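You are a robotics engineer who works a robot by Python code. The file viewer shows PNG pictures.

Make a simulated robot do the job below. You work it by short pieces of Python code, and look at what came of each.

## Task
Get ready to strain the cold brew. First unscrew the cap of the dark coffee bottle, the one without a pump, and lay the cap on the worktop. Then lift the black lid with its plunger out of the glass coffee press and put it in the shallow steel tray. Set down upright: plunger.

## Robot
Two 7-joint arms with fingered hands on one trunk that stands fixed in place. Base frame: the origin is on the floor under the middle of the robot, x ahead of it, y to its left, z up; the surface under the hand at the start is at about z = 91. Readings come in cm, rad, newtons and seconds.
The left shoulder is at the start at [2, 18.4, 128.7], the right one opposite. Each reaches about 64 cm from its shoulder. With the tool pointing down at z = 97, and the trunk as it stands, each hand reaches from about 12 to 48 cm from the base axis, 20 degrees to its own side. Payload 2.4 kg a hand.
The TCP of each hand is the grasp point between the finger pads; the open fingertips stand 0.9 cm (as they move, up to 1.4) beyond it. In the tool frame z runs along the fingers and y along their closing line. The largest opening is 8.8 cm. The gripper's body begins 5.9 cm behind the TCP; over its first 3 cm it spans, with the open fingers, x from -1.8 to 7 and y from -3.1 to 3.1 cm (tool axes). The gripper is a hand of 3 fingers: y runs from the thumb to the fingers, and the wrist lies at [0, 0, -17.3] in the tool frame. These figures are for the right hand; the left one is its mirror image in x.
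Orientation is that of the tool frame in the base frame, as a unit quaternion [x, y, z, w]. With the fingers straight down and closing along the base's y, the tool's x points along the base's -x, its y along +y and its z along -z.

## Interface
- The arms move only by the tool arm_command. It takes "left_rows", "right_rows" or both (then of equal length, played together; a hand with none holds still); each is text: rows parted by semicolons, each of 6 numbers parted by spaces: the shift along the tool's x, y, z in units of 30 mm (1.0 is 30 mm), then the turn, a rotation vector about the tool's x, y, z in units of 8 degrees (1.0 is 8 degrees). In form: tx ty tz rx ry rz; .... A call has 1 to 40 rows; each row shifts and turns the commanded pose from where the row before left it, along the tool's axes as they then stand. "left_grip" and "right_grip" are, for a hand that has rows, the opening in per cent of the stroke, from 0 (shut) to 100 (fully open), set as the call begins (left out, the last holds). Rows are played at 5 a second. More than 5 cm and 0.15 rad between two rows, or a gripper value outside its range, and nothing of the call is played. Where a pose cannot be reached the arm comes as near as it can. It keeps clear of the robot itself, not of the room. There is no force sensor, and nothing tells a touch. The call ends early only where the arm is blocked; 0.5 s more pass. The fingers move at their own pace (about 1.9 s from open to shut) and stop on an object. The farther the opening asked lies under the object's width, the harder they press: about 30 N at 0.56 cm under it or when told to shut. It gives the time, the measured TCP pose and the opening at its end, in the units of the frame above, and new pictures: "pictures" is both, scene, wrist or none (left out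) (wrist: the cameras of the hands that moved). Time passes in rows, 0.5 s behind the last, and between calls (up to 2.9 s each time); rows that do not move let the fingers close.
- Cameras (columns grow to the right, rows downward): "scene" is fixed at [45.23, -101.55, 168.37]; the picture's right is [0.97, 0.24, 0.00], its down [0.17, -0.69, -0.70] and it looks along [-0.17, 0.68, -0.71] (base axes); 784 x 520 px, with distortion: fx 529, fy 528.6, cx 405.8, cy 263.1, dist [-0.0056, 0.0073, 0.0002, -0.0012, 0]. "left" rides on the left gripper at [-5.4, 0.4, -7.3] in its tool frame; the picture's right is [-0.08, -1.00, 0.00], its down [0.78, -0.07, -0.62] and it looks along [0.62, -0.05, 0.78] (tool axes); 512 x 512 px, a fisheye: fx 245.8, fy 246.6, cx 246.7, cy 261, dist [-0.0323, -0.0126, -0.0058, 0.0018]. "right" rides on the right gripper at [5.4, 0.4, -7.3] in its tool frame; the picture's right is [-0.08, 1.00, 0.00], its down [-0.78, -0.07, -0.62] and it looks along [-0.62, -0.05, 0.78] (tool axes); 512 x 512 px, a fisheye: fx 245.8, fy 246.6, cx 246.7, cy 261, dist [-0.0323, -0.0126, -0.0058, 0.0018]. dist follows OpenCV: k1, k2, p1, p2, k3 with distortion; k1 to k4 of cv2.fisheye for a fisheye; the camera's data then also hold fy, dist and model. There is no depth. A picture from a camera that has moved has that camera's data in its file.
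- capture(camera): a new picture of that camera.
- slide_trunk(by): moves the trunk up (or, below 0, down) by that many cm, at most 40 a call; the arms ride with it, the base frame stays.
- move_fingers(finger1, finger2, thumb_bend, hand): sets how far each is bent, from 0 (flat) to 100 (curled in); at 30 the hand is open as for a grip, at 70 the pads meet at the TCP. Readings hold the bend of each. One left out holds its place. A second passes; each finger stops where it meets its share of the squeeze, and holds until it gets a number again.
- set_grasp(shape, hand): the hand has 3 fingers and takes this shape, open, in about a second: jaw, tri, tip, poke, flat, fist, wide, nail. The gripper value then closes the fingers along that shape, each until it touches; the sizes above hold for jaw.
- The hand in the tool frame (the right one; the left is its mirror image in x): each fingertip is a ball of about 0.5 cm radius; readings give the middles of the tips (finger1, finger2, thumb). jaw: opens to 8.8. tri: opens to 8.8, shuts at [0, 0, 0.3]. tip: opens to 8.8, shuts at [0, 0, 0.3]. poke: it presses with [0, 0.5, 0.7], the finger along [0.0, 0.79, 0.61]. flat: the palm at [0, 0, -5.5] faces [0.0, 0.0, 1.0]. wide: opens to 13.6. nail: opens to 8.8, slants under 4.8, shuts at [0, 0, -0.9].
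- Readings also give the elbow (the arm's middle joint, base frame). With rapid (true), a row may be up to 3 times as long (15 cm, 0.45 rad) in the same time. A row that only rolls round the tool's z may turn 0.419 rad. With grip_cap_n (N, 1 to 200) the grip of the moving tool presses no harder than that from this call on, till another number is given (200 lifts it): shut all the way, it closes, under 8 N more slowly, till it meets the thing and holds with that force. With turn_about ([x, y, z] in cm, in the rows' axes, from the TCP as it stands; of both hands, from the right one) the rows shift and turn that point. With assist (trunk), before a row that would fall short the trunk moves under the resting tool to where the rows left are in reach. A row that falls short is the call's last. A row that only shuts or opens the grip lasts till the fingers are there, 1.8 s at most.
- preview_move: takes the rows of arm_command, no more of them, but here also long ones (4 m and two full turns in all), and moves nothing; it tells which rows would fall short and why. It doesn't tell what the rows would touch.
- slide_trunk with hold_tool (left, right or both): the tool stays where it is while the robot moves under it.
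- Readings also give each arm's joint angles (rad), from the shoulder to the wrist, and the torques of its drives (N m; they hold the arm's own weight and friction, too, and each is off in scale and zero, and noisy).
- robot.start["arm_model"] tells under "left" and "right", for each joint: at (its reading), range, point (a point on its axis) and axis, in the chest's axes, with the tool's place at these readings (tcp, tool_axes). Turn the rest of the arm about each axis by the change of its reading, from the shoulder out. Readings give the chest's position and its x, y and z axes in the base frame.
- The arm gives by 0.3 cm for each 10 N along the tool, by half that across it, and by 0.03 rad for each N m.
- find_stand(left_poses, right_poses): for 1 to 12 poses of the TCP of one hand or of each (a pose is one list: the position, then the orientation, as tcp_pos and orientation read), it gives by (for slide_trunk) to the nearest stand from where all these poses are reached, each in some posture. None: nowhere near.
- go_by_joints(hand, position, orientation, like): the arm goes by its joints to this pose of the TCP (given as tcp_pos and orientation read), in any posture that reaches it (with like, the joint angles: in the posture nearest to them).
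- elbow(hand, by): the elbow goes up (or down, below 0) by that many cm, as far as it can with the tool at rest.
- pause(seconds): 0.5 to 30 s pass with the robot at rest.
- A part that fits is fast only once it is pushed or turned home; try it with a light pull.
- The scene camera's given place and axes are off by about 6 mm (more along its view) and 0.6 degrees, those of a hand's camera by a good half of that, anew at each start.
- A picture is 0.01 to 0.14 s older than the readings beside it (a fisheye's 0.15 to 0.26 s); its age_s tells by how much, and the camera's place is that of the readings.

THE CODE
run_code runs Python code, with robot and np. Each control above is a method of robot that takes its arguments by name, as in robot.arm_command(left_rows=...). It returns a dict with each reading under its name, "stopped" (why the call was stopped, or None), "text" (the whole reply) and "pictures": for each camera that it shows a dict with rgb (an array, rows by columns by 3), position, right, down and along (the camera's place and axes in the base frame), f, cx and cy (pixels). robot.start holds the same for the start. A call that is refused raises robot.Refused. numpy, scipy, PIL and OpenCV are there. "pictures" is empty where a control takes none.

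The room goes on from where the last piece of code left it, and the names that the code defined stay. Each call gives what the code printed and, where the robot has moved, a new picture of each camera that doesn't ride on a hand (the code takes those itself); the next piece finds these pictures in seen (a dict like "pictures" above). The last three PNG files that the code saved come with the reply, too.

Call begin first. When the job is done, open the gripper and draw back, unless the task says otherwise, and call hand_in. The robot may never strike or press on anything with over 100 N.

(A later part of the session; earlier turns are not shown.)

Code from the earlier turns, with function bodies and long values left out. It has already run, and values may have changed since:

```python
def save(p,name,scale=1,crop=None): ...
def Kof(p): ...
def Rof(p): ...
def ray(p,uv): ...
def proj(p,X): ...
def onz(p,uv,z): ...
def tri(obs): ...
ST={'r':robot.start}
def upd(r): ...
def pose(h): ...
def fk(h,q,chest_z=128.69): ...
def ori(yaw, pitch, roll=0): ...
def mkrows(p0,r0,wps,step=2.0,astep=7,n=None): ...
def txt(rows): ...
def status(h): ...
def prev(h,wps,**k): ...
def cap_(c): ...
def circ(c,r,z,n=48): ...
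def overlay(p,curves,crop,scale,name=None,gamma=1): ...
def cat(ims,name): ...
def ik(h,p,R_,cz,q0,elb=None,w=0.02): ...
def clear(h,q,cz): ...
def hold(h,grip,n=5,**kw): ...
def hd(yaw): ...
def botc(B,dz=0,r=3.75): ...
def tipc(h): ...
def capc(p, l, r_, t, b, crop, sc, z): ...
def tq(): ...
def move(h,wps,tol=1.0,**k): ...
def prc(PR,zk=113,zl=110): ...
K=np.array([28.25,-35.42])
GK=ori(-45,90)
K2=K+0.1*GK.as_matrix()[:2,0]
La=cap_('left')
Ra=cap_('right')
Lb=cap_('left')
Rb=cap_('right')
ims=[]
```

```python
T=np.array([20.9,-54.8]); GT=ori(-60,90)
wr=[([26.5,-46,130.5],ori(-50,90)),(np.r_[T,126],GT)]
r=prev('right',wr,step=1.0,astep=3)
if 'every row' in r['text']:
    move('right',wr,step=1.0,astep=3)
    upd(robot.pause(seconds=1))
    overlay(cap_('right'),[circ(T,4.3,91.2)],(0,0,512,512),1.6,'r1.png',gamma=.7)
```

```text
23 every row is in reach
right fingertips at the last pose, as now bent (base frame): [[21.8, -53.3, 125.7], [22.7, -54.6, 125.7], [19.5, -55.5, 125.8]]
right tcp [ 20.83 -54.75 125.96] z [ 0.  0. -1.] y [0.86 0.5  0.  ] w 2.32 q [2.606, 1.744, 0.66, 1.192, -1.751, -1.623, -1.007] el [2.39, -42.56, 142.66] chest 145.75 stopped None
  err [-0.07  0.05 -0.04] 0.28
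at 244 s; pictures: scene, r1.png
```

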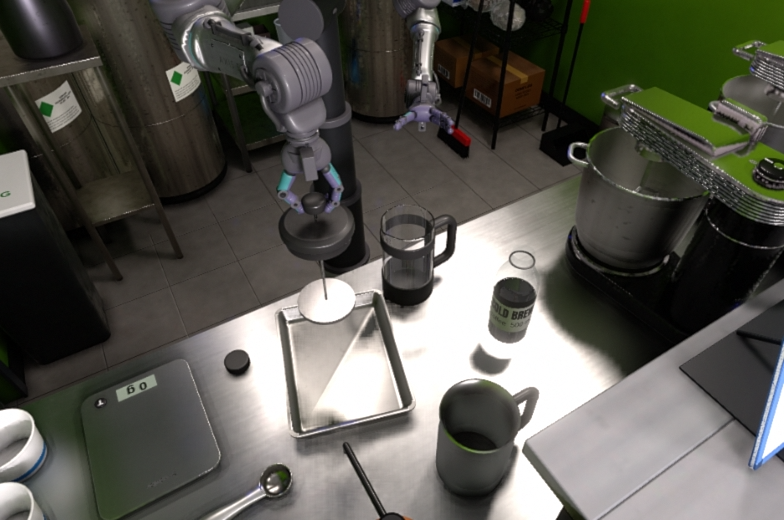

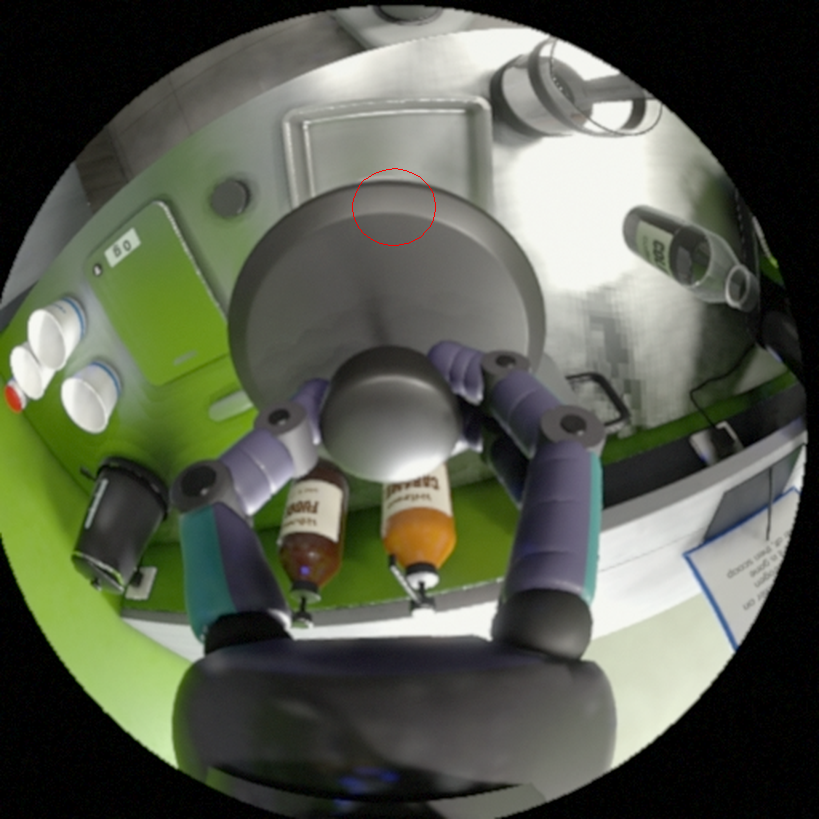

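```python
r=upd(robot.slide_trunk(by=-14,hold_tool='left')); status('right'); print(tq()[0])
p=pose('right')[0]
La=cap_('left')
cv=[circ(p,4.2,p[2]-18.3),circ(p,4.2,p[2]-17.8),circ(p,4.85,p[2]-3.9),[p,p-[0,0,18]]]
overlay(La,cv,(230,100,400,340),5,'l1.png',gamma=.7)
save(cap_('scene'),'s.png',4,(240,200,440,450))
```

```text
right tcp [ 21.01 -54.8  112.03] z [ 0.  0. -1.] y [0.86 0.5  0.  ] w 2.32 q [2.524, 1.723, 0.705, 1.192, -1.716, -1.602, -1.004] el [2.55, -42.47, 129.15] chest 131.76 stopped None
[1.52, -5.97, 2.94, 0.05, 0.02, 0.05, 0.05]
at 247 s; pictures: scene, l1.png, s.png
```

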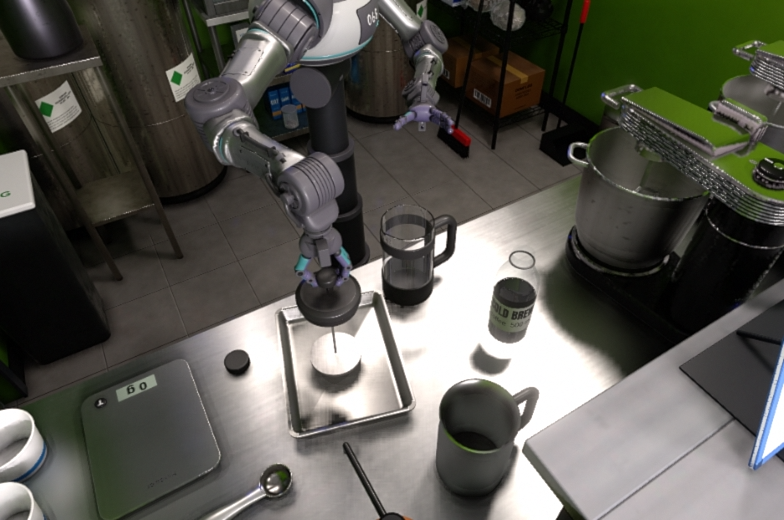

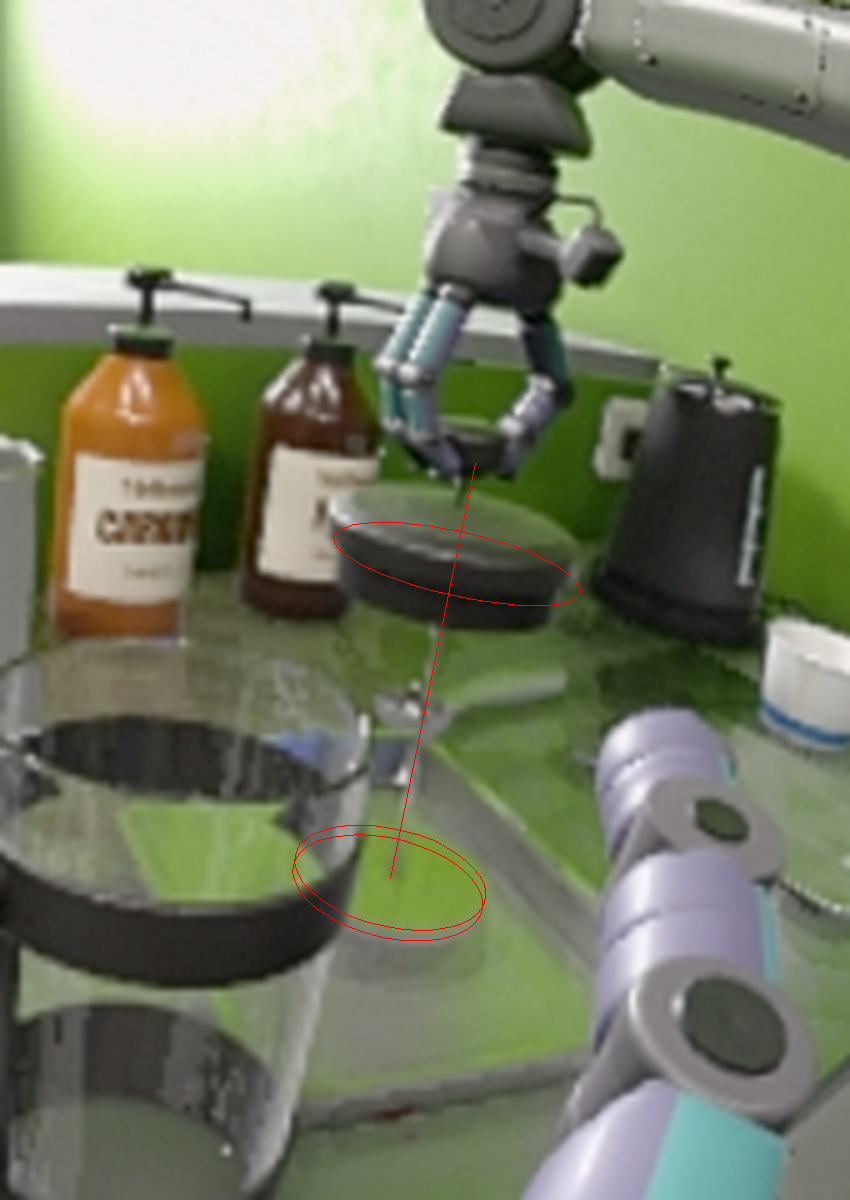

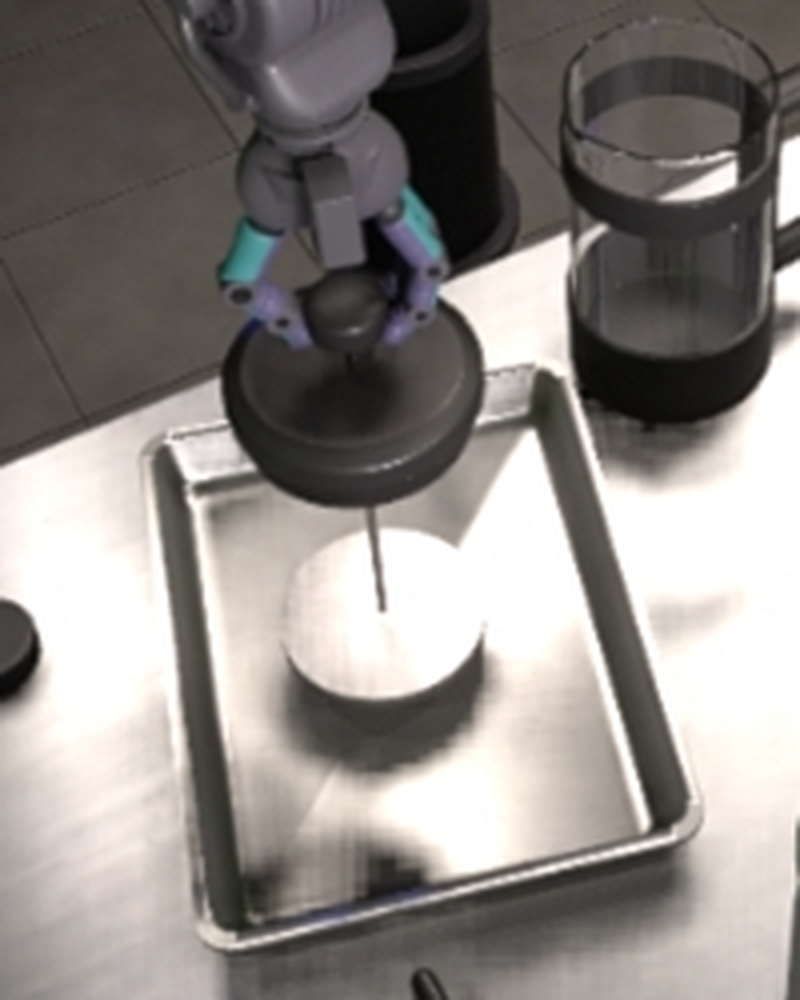

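```python
move('right',[(np.r_[T,110.8],GT)],step=0.3)
t0=np.array(tq()[0]); print(t0)
for z in np.arange(110.5,108.7,-0.2):
    move('right',[(np.r_[T,z],GT)],step=0.3,quiet=True); t=np.array(tq()[0]); print(round(z,2),pose('right')[0],t-t0)
    if (t-t0)[1]>1.0: break
La=cap_('left'); overlay(La,[],(230,100,400,340),4,'l1.png',gamma=.7)
save(cap_('scene'),'s.png',4,(240,200,440,450))
```

```text
right tcp [ 20.78 -54.81 110.72] z [ 0.  0. -1.] y [0.86 0.5  0.  ] w 2.32 q [2.512, 1.728, 0.665, 1.189, -1.698, -1.552, -1.002] el [2.27, -42.27, 128.87] chest 131.76 stopped None
  err [-0.12 -0.01 -0.08] 0.25
[ 1.97 -6.7   2.91 -0.17  0.08  0.07  0.02]
110.5 [ 20.94 -54.72 110.49] [ 0.14 -0.08 -0.03  0.03 -0.01  0.02  0.  ]
110.3 [ 20.91 -54.7  110.45] [-0.79  0.8  -0.72 -0.06  0.06  0.06 -0.01]
110.1 [ 20.95 -54.84 109.92] [-0.21  0.02  0.25  0.35 -0.04 -0.06  0.05]
109.9 [ 20.95 -54.85 109.95] [-0.09 -0.06  0.06  0.17 -0.02 -0.02  0.05]
109.7 [ 20.77 -54.9  109.62] [0.3  0.21 0.08 0.05 0.02 0.03 0.  ]
109.5 [ 20.94 -54.73 109.67] [-0.4   0.1   0.17  0.25  0.03  0.03  0.06]
109.3 [ 20.94 -54.67 109.18] [-0.22  0.13  0.03 -0.18  0.01 -0.01  0.  ]
109.1 [ 20.97 -55.   109.1 ] [-0.2  -0.05  0.01 -0.08  0.06  0.02 -0.01]
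108.9 [ 20.83 -54.73 108.96] [-0.06  0.04 -0.05  0.09  0.07  0.04  0.07]
at 254 s; pictures: scene, l1.png, s.png
```

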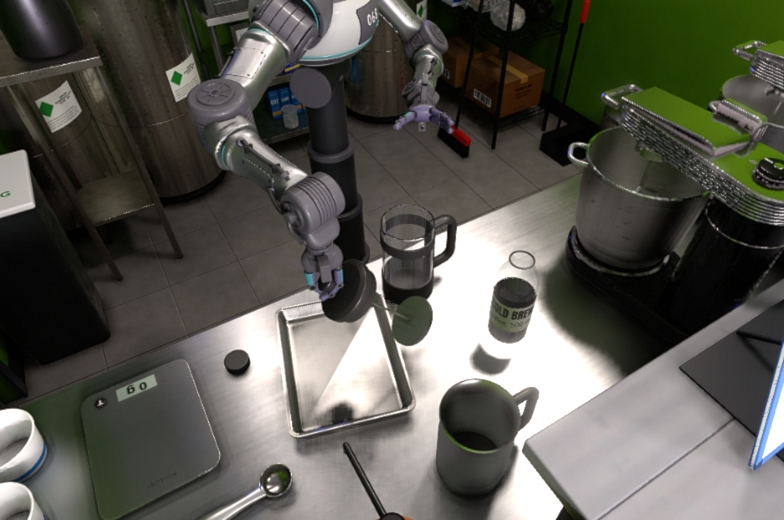

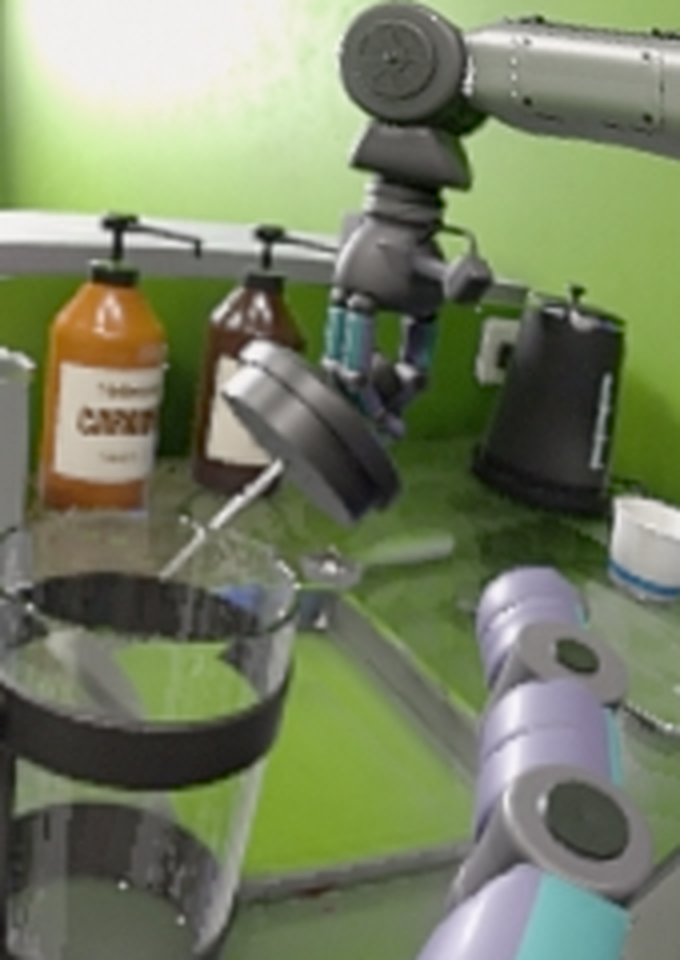

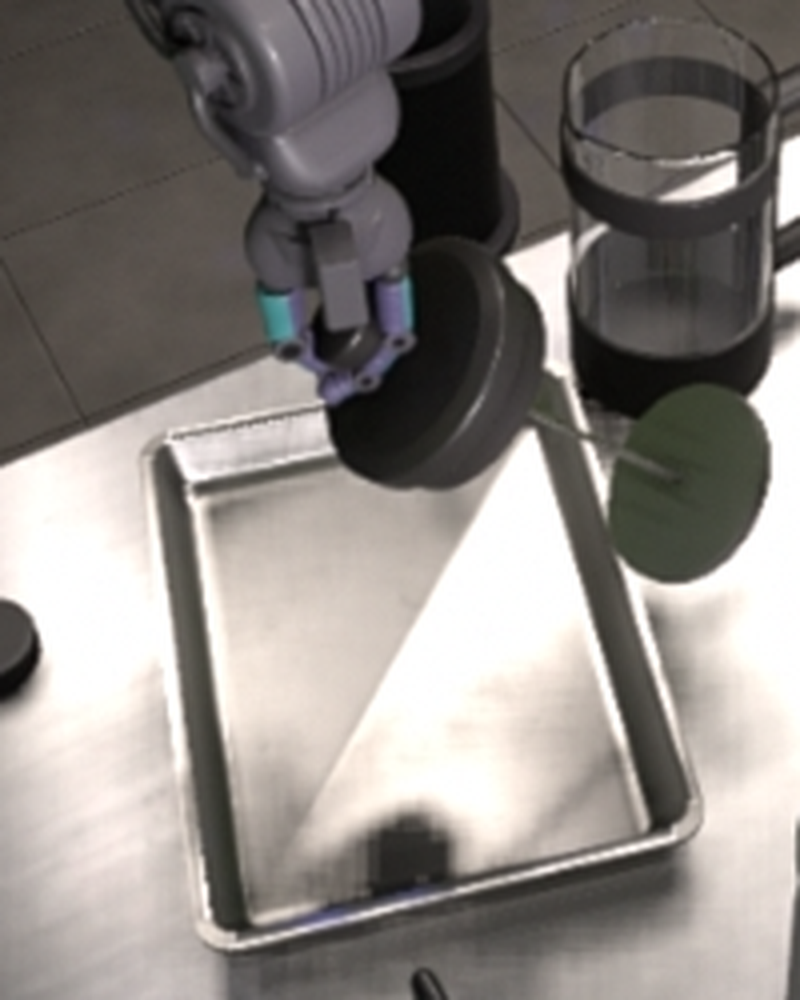

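```python
status('right'); print(ST['r']['right_fingertips'],ST['r']['right_bend'])
Ra=cap_('right'); La=cap_('left'); Sa=cap_('scene')
overlay(Ra,[],(0,0,512,512),2,'r1.png',gamma=.7)
overlay(La,[],(230,150,360,290),8,'l1.png',gamma=.7)
overlay(Sa,[],(290,240,450,360),7,'s.png',gamma=.7)
```

```text
right tcp [ 20.83 -54.73 108.96] z [ 0. -0. -1.] y [0.87 0.5  0.  ] w 0.01 q [2.494, 1.723, 0.592, 1.18, -1.663, -1.464, -0.995] el [2.32, -42.27, 128.86] chest 131.76 stopped None
[[0.81, -0.89, -0.18], [-0.78, -0.89, -0.16], [-0.04, 0.66, -0.3]] [80.0, 80.0, 91.0]
at 254 s; pictures: r1.png, l1.png, s.png
```

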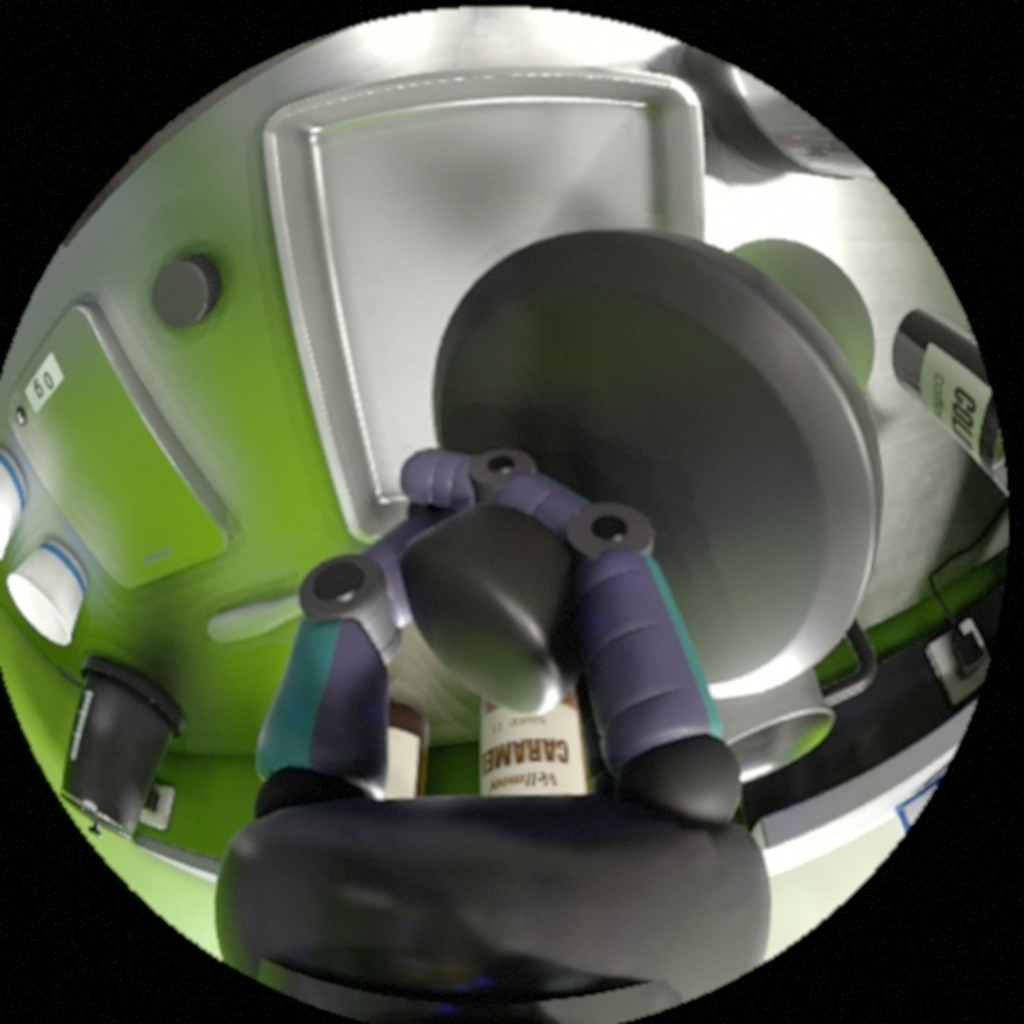

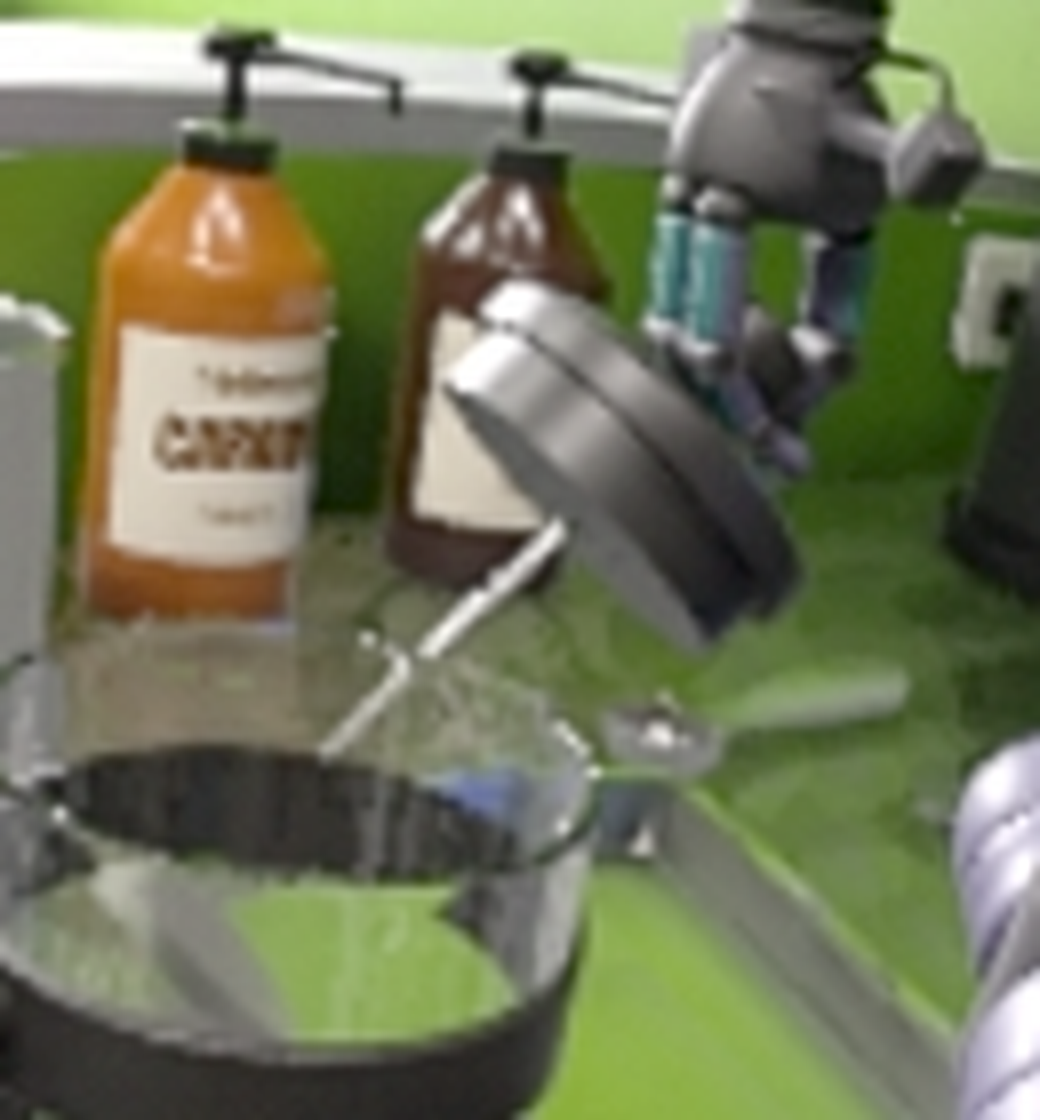

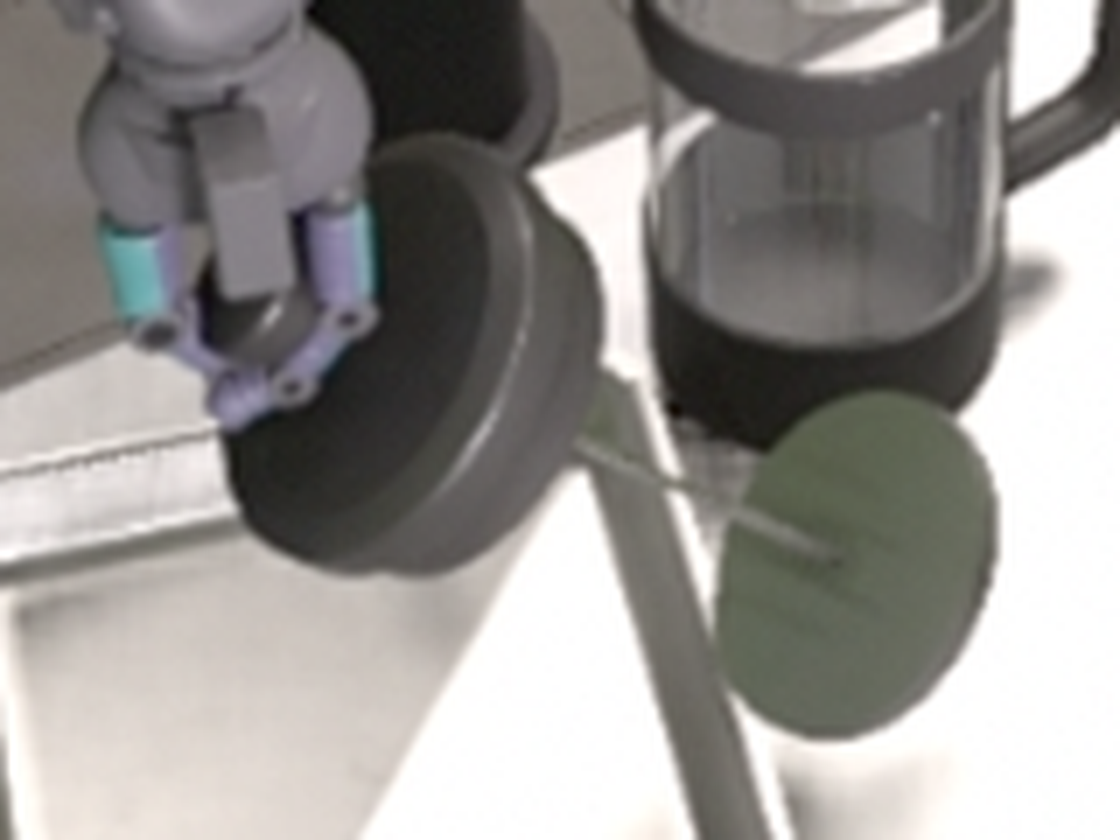

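```python
r=upd(robot.slide_trunk(by=2.5,hold_tool='left')); status('right')
def look(tag=''):
    a,b,c=cap_('right'),cap_('left'),cap_('scene')
    cat([overlay(a,[],(100,90,460,420),1.9,gamma=.7),overlay(b,[],(230,140,370,320),3.5,gamma=.7),overlay(c,[],(270,225,440,410),3.4,gamma=.8)],'v%s.png'%tag)
    return a,b,c
v0=look('0')
r=upd(robot.move_fingers(thumb_bend=85,hand='right')); print(r['right_fingertips'],r['right_bend'])
v1=look('1')
```

```text
right tcp [ 20.87 -54.77 111.31] z [ 0. -0. -1.] y [0.87 0.5  0.  ] w 0.01 q [2.499, 1.723, 0.599, 1.178, -1.669, -1.475, -0.998] el [2.29, -42.33, 131.27] chest 134.02 stopped None
[[0.79, -0.96, -0.32], [-0.86, -1.02, -0.31], [-0.07, 0.14, -0.57]] [81.0, 81.0, 74.0]
at 256 s; pictures: scene, v0.png, v1.png
```

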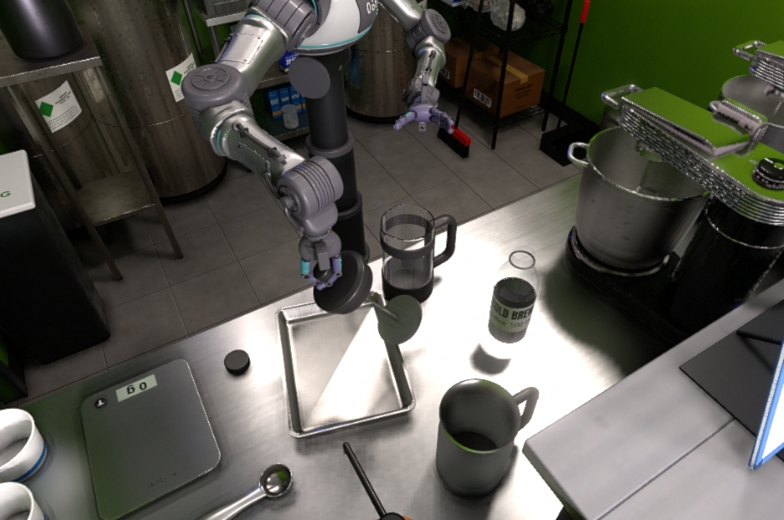

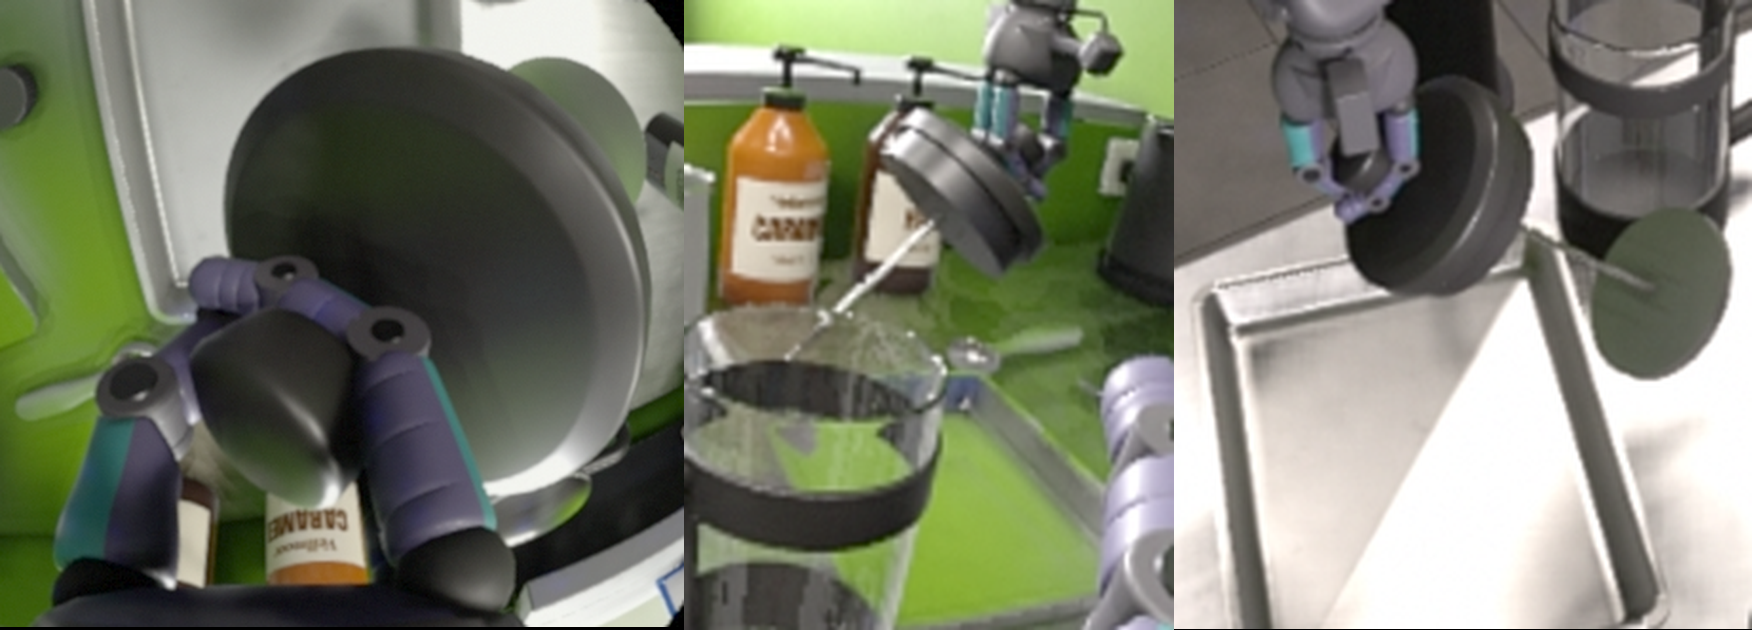

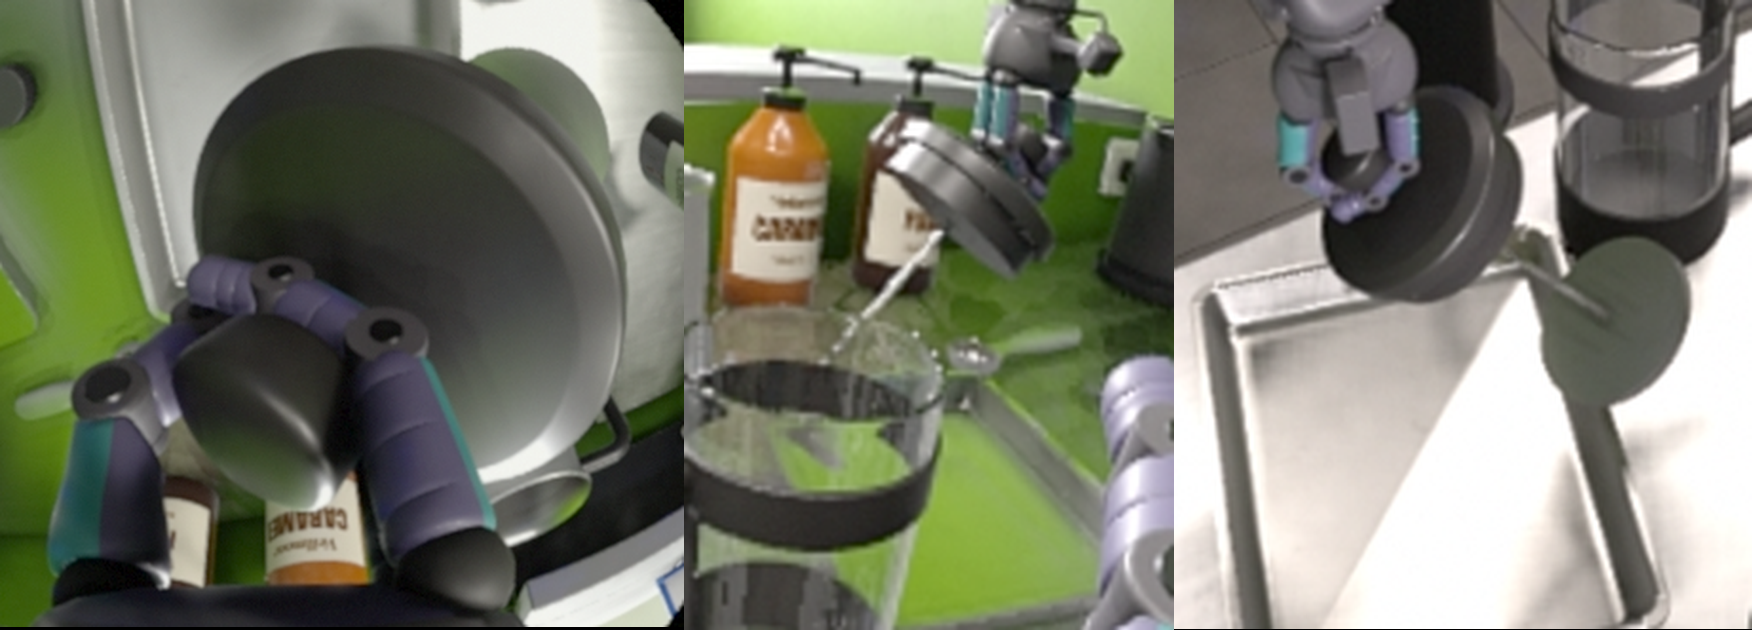

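```python
for i,b in enumerate((72,69)):
    r=upd(robot.move_fingers(thumb_bend=b,hand='right')); print(r['right_fingertips'],r['right_bend'])
    v1=look(str(i))
```

```text
[[0.79, -0.96, -0.32], [-0.86, -1.02, -0.31], [0.02, 0.09, -0.49]] [81.0, 81.0, 74.0]
[[0.77, -0.84, -0.32], [-0.74, -1.03, -0.29], [0.03, 0.02, -0.42]] [80.0, 80.0, 73.0]
at 259 s; pictures: scene, v0.png, v1.png
```

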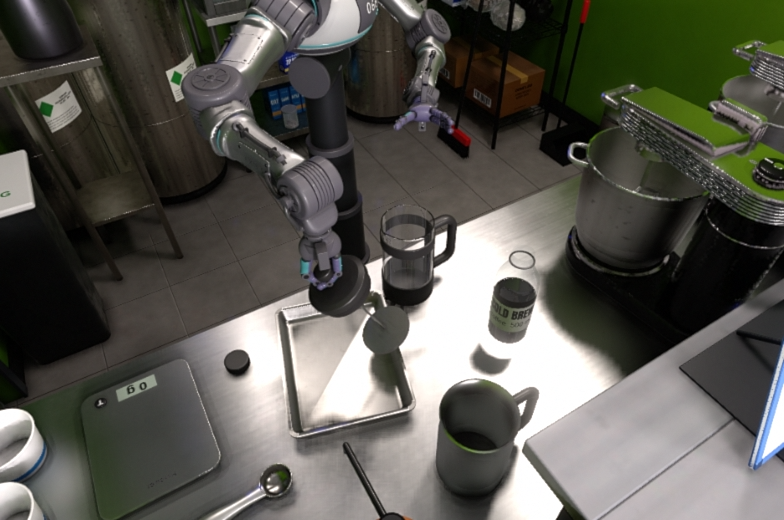

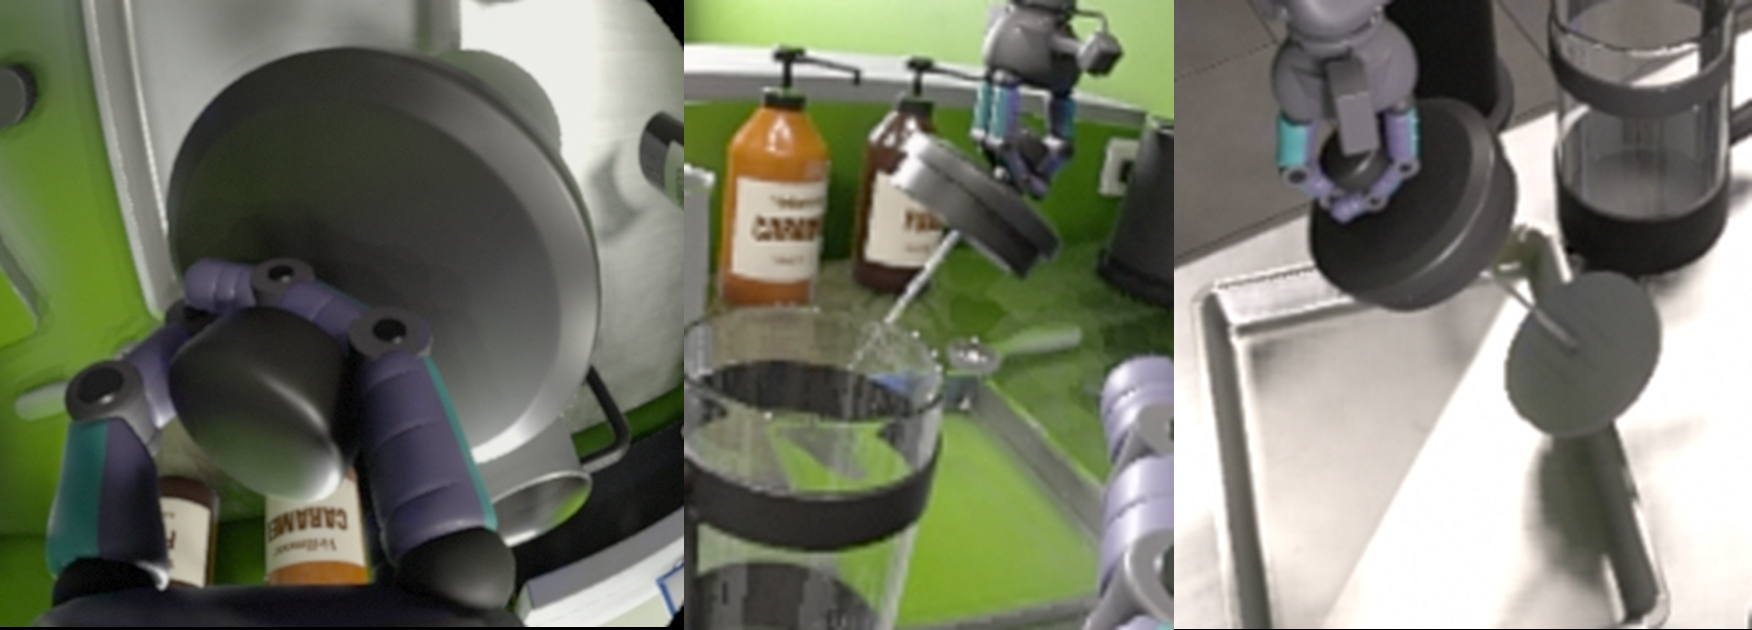

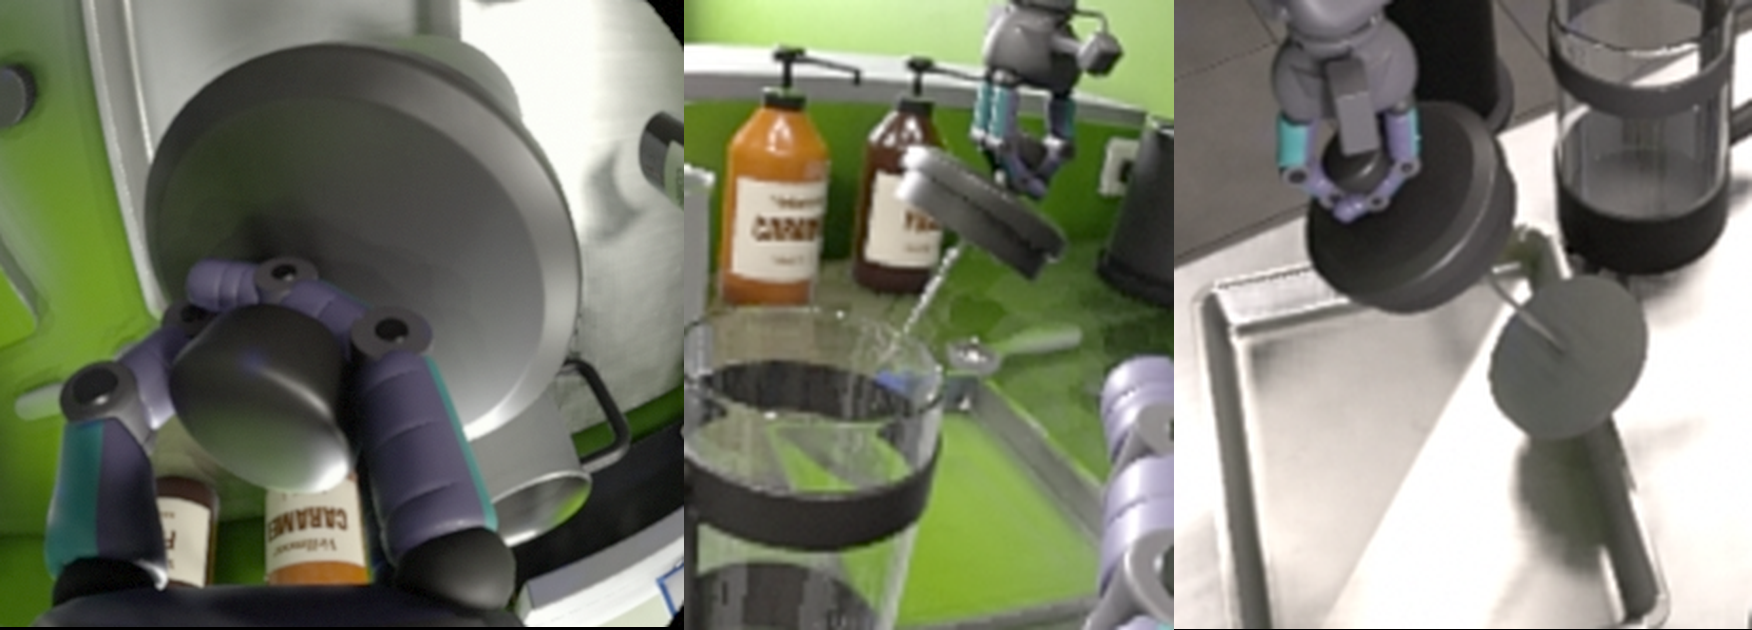

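```python
r=upd(robot.pause(seconds=1)); print(r['right_fingertips'],r['right_bend']); look('0')
r=upd(robot.move_fingers(thumb_bend=66,hand='right')); print(r['right_fingertips'],r['right_bend'])
r=upd(robot.pause(seconds=1)); print(r['right_fingertips'],r['right_bend']); v1=look('1')
```

```text
[[0.82, -1.03, -0.26], [-0.83, -1.03, -0.25], [0.03, 0.02, -0.42]] [81.0, 81.0, 74.0]
[[0.78, -1.16, -0.34], [-0.78, -1.16, -0.39], [0.02, -0.64, -0.28]] [82.0, 82.0, 65.0]
[[0.81, -1.08, -0.24], [-0.81, -0.95, -0.37], [0.07, -0.34, -0.14]] [81.0, 81.0, 67.0]
at 262 s; pictures: scene, v0.png, v1.png
```

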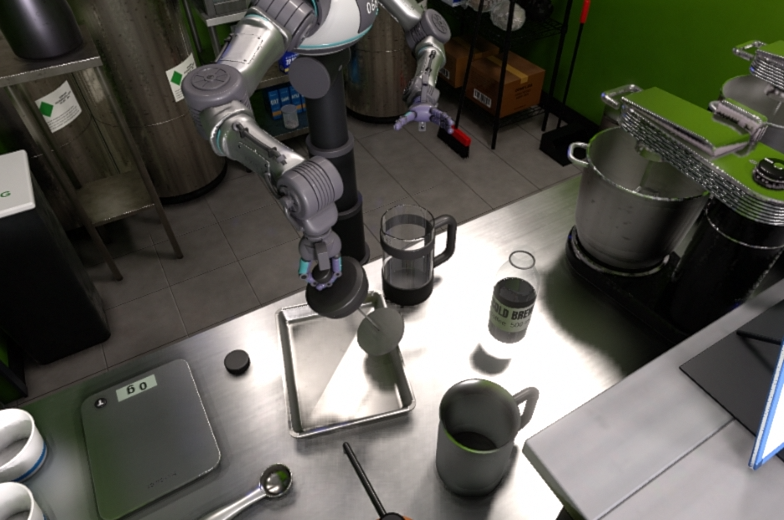

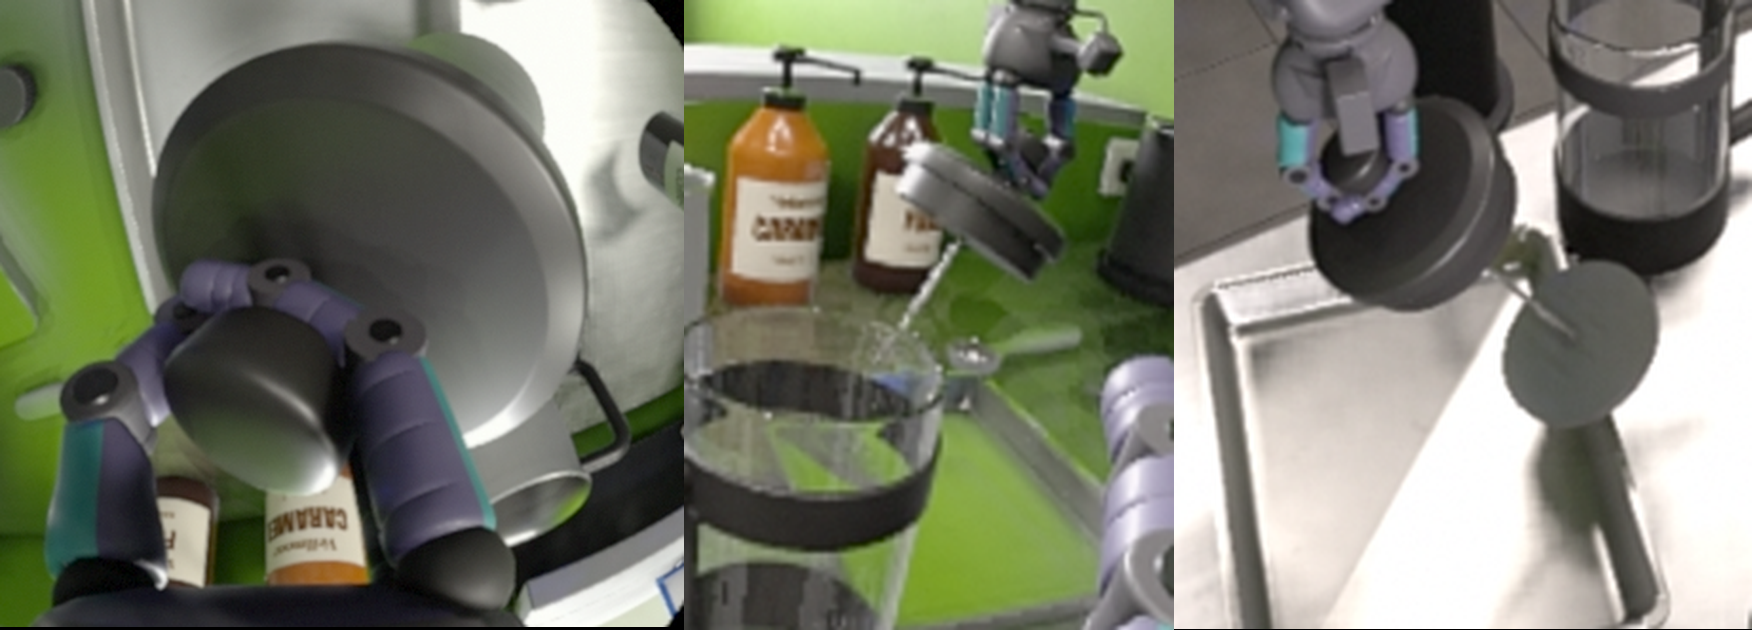

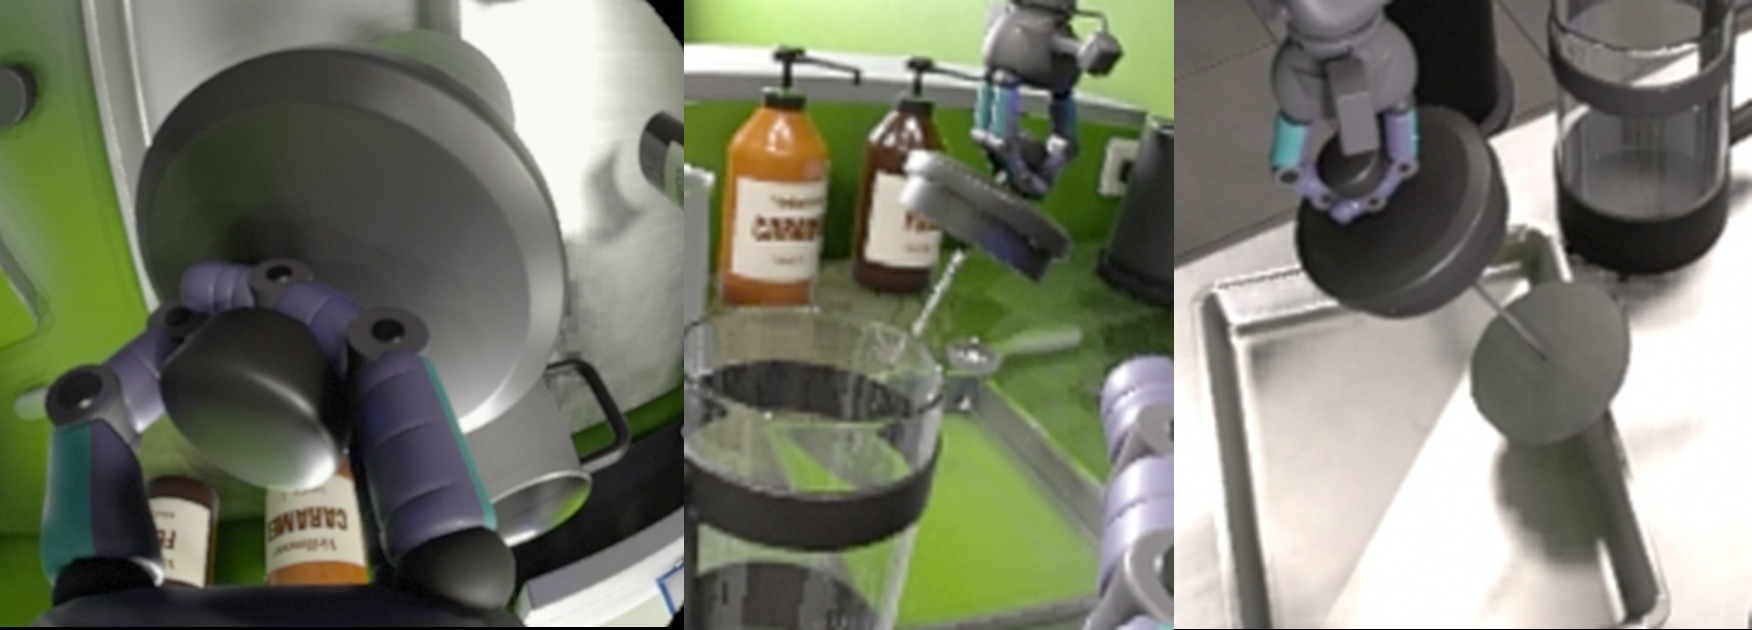

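```python
r=upd(robot.move_fingers(finger1=77,finger2=77,hand='right')); print(r['right_fingertips'],r['right_bend'])
r=upd(robot.pause(seconds=1)); print(r['right_fingertips'],r['right_bend']); v1=look('1')
```

```text
[[0.78, 0.13, 0.26], [-0.81, -0.95, -0.37], [0.02, 0.32, -0.63]] [73.0, 81.0, 72.0]
[[0.85, -0.04, 0.21], [-0.84, -1.12, -0.39], [0.02, 0.64, -0.71]] [74.0, 82.0, 82.0]
at 265 s; pictures: scene, v1.png
```

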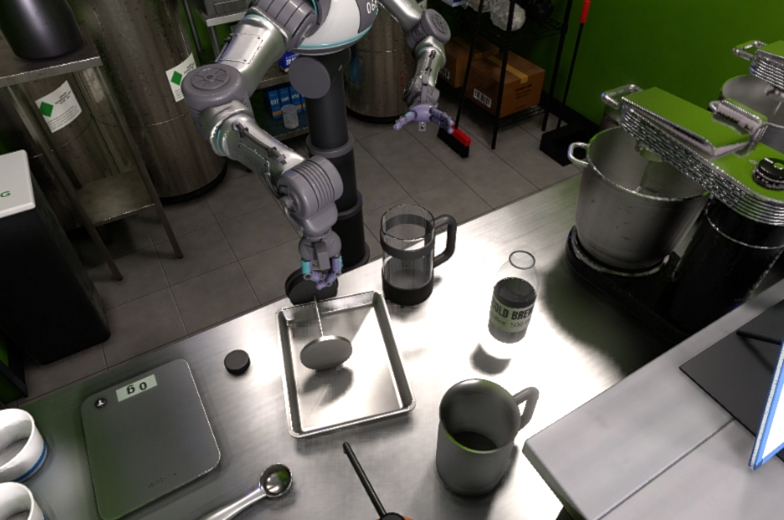

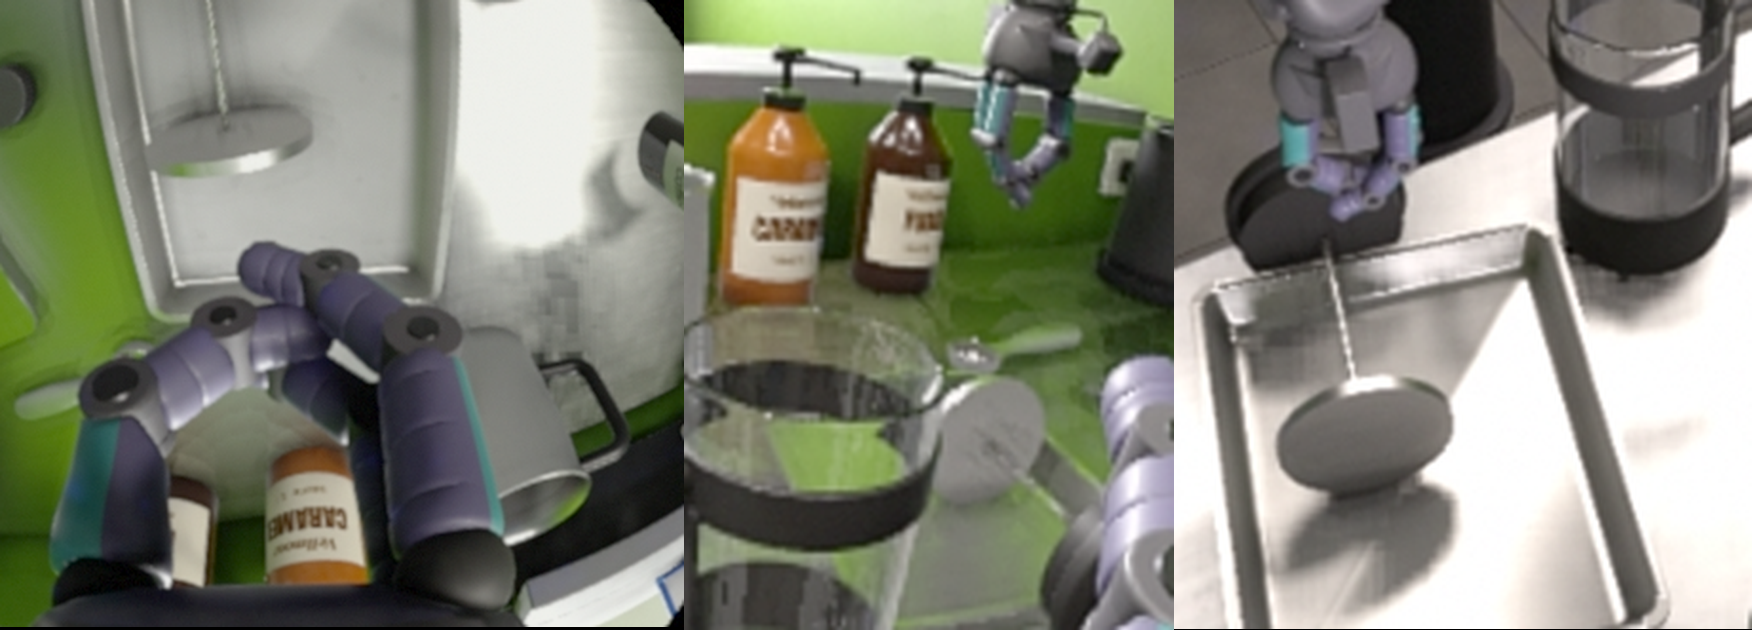

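```python
Sa=cap_('scene')
upd(robot.pause(seconds=2))
r=upd(robot.set_grasp(shape='jaw',hand='right'))
Ra=cap_('right'); La=cap_('left'); Sb=cap_('scene')
overlay(Ra,[],(0,0,512,512),2,'r1.png',gamma=.7)
overlay(La,[],(230,170,430,370),5,'l1.png',gamma=.7)
cat([overlay(x,[],(260,250,430,440),4.5,gamma=.7) for x in (Sa,Sb)],'s.png')
```

```text
at 268 s; pictures: scene, r1.png, l1.png, s.png
```

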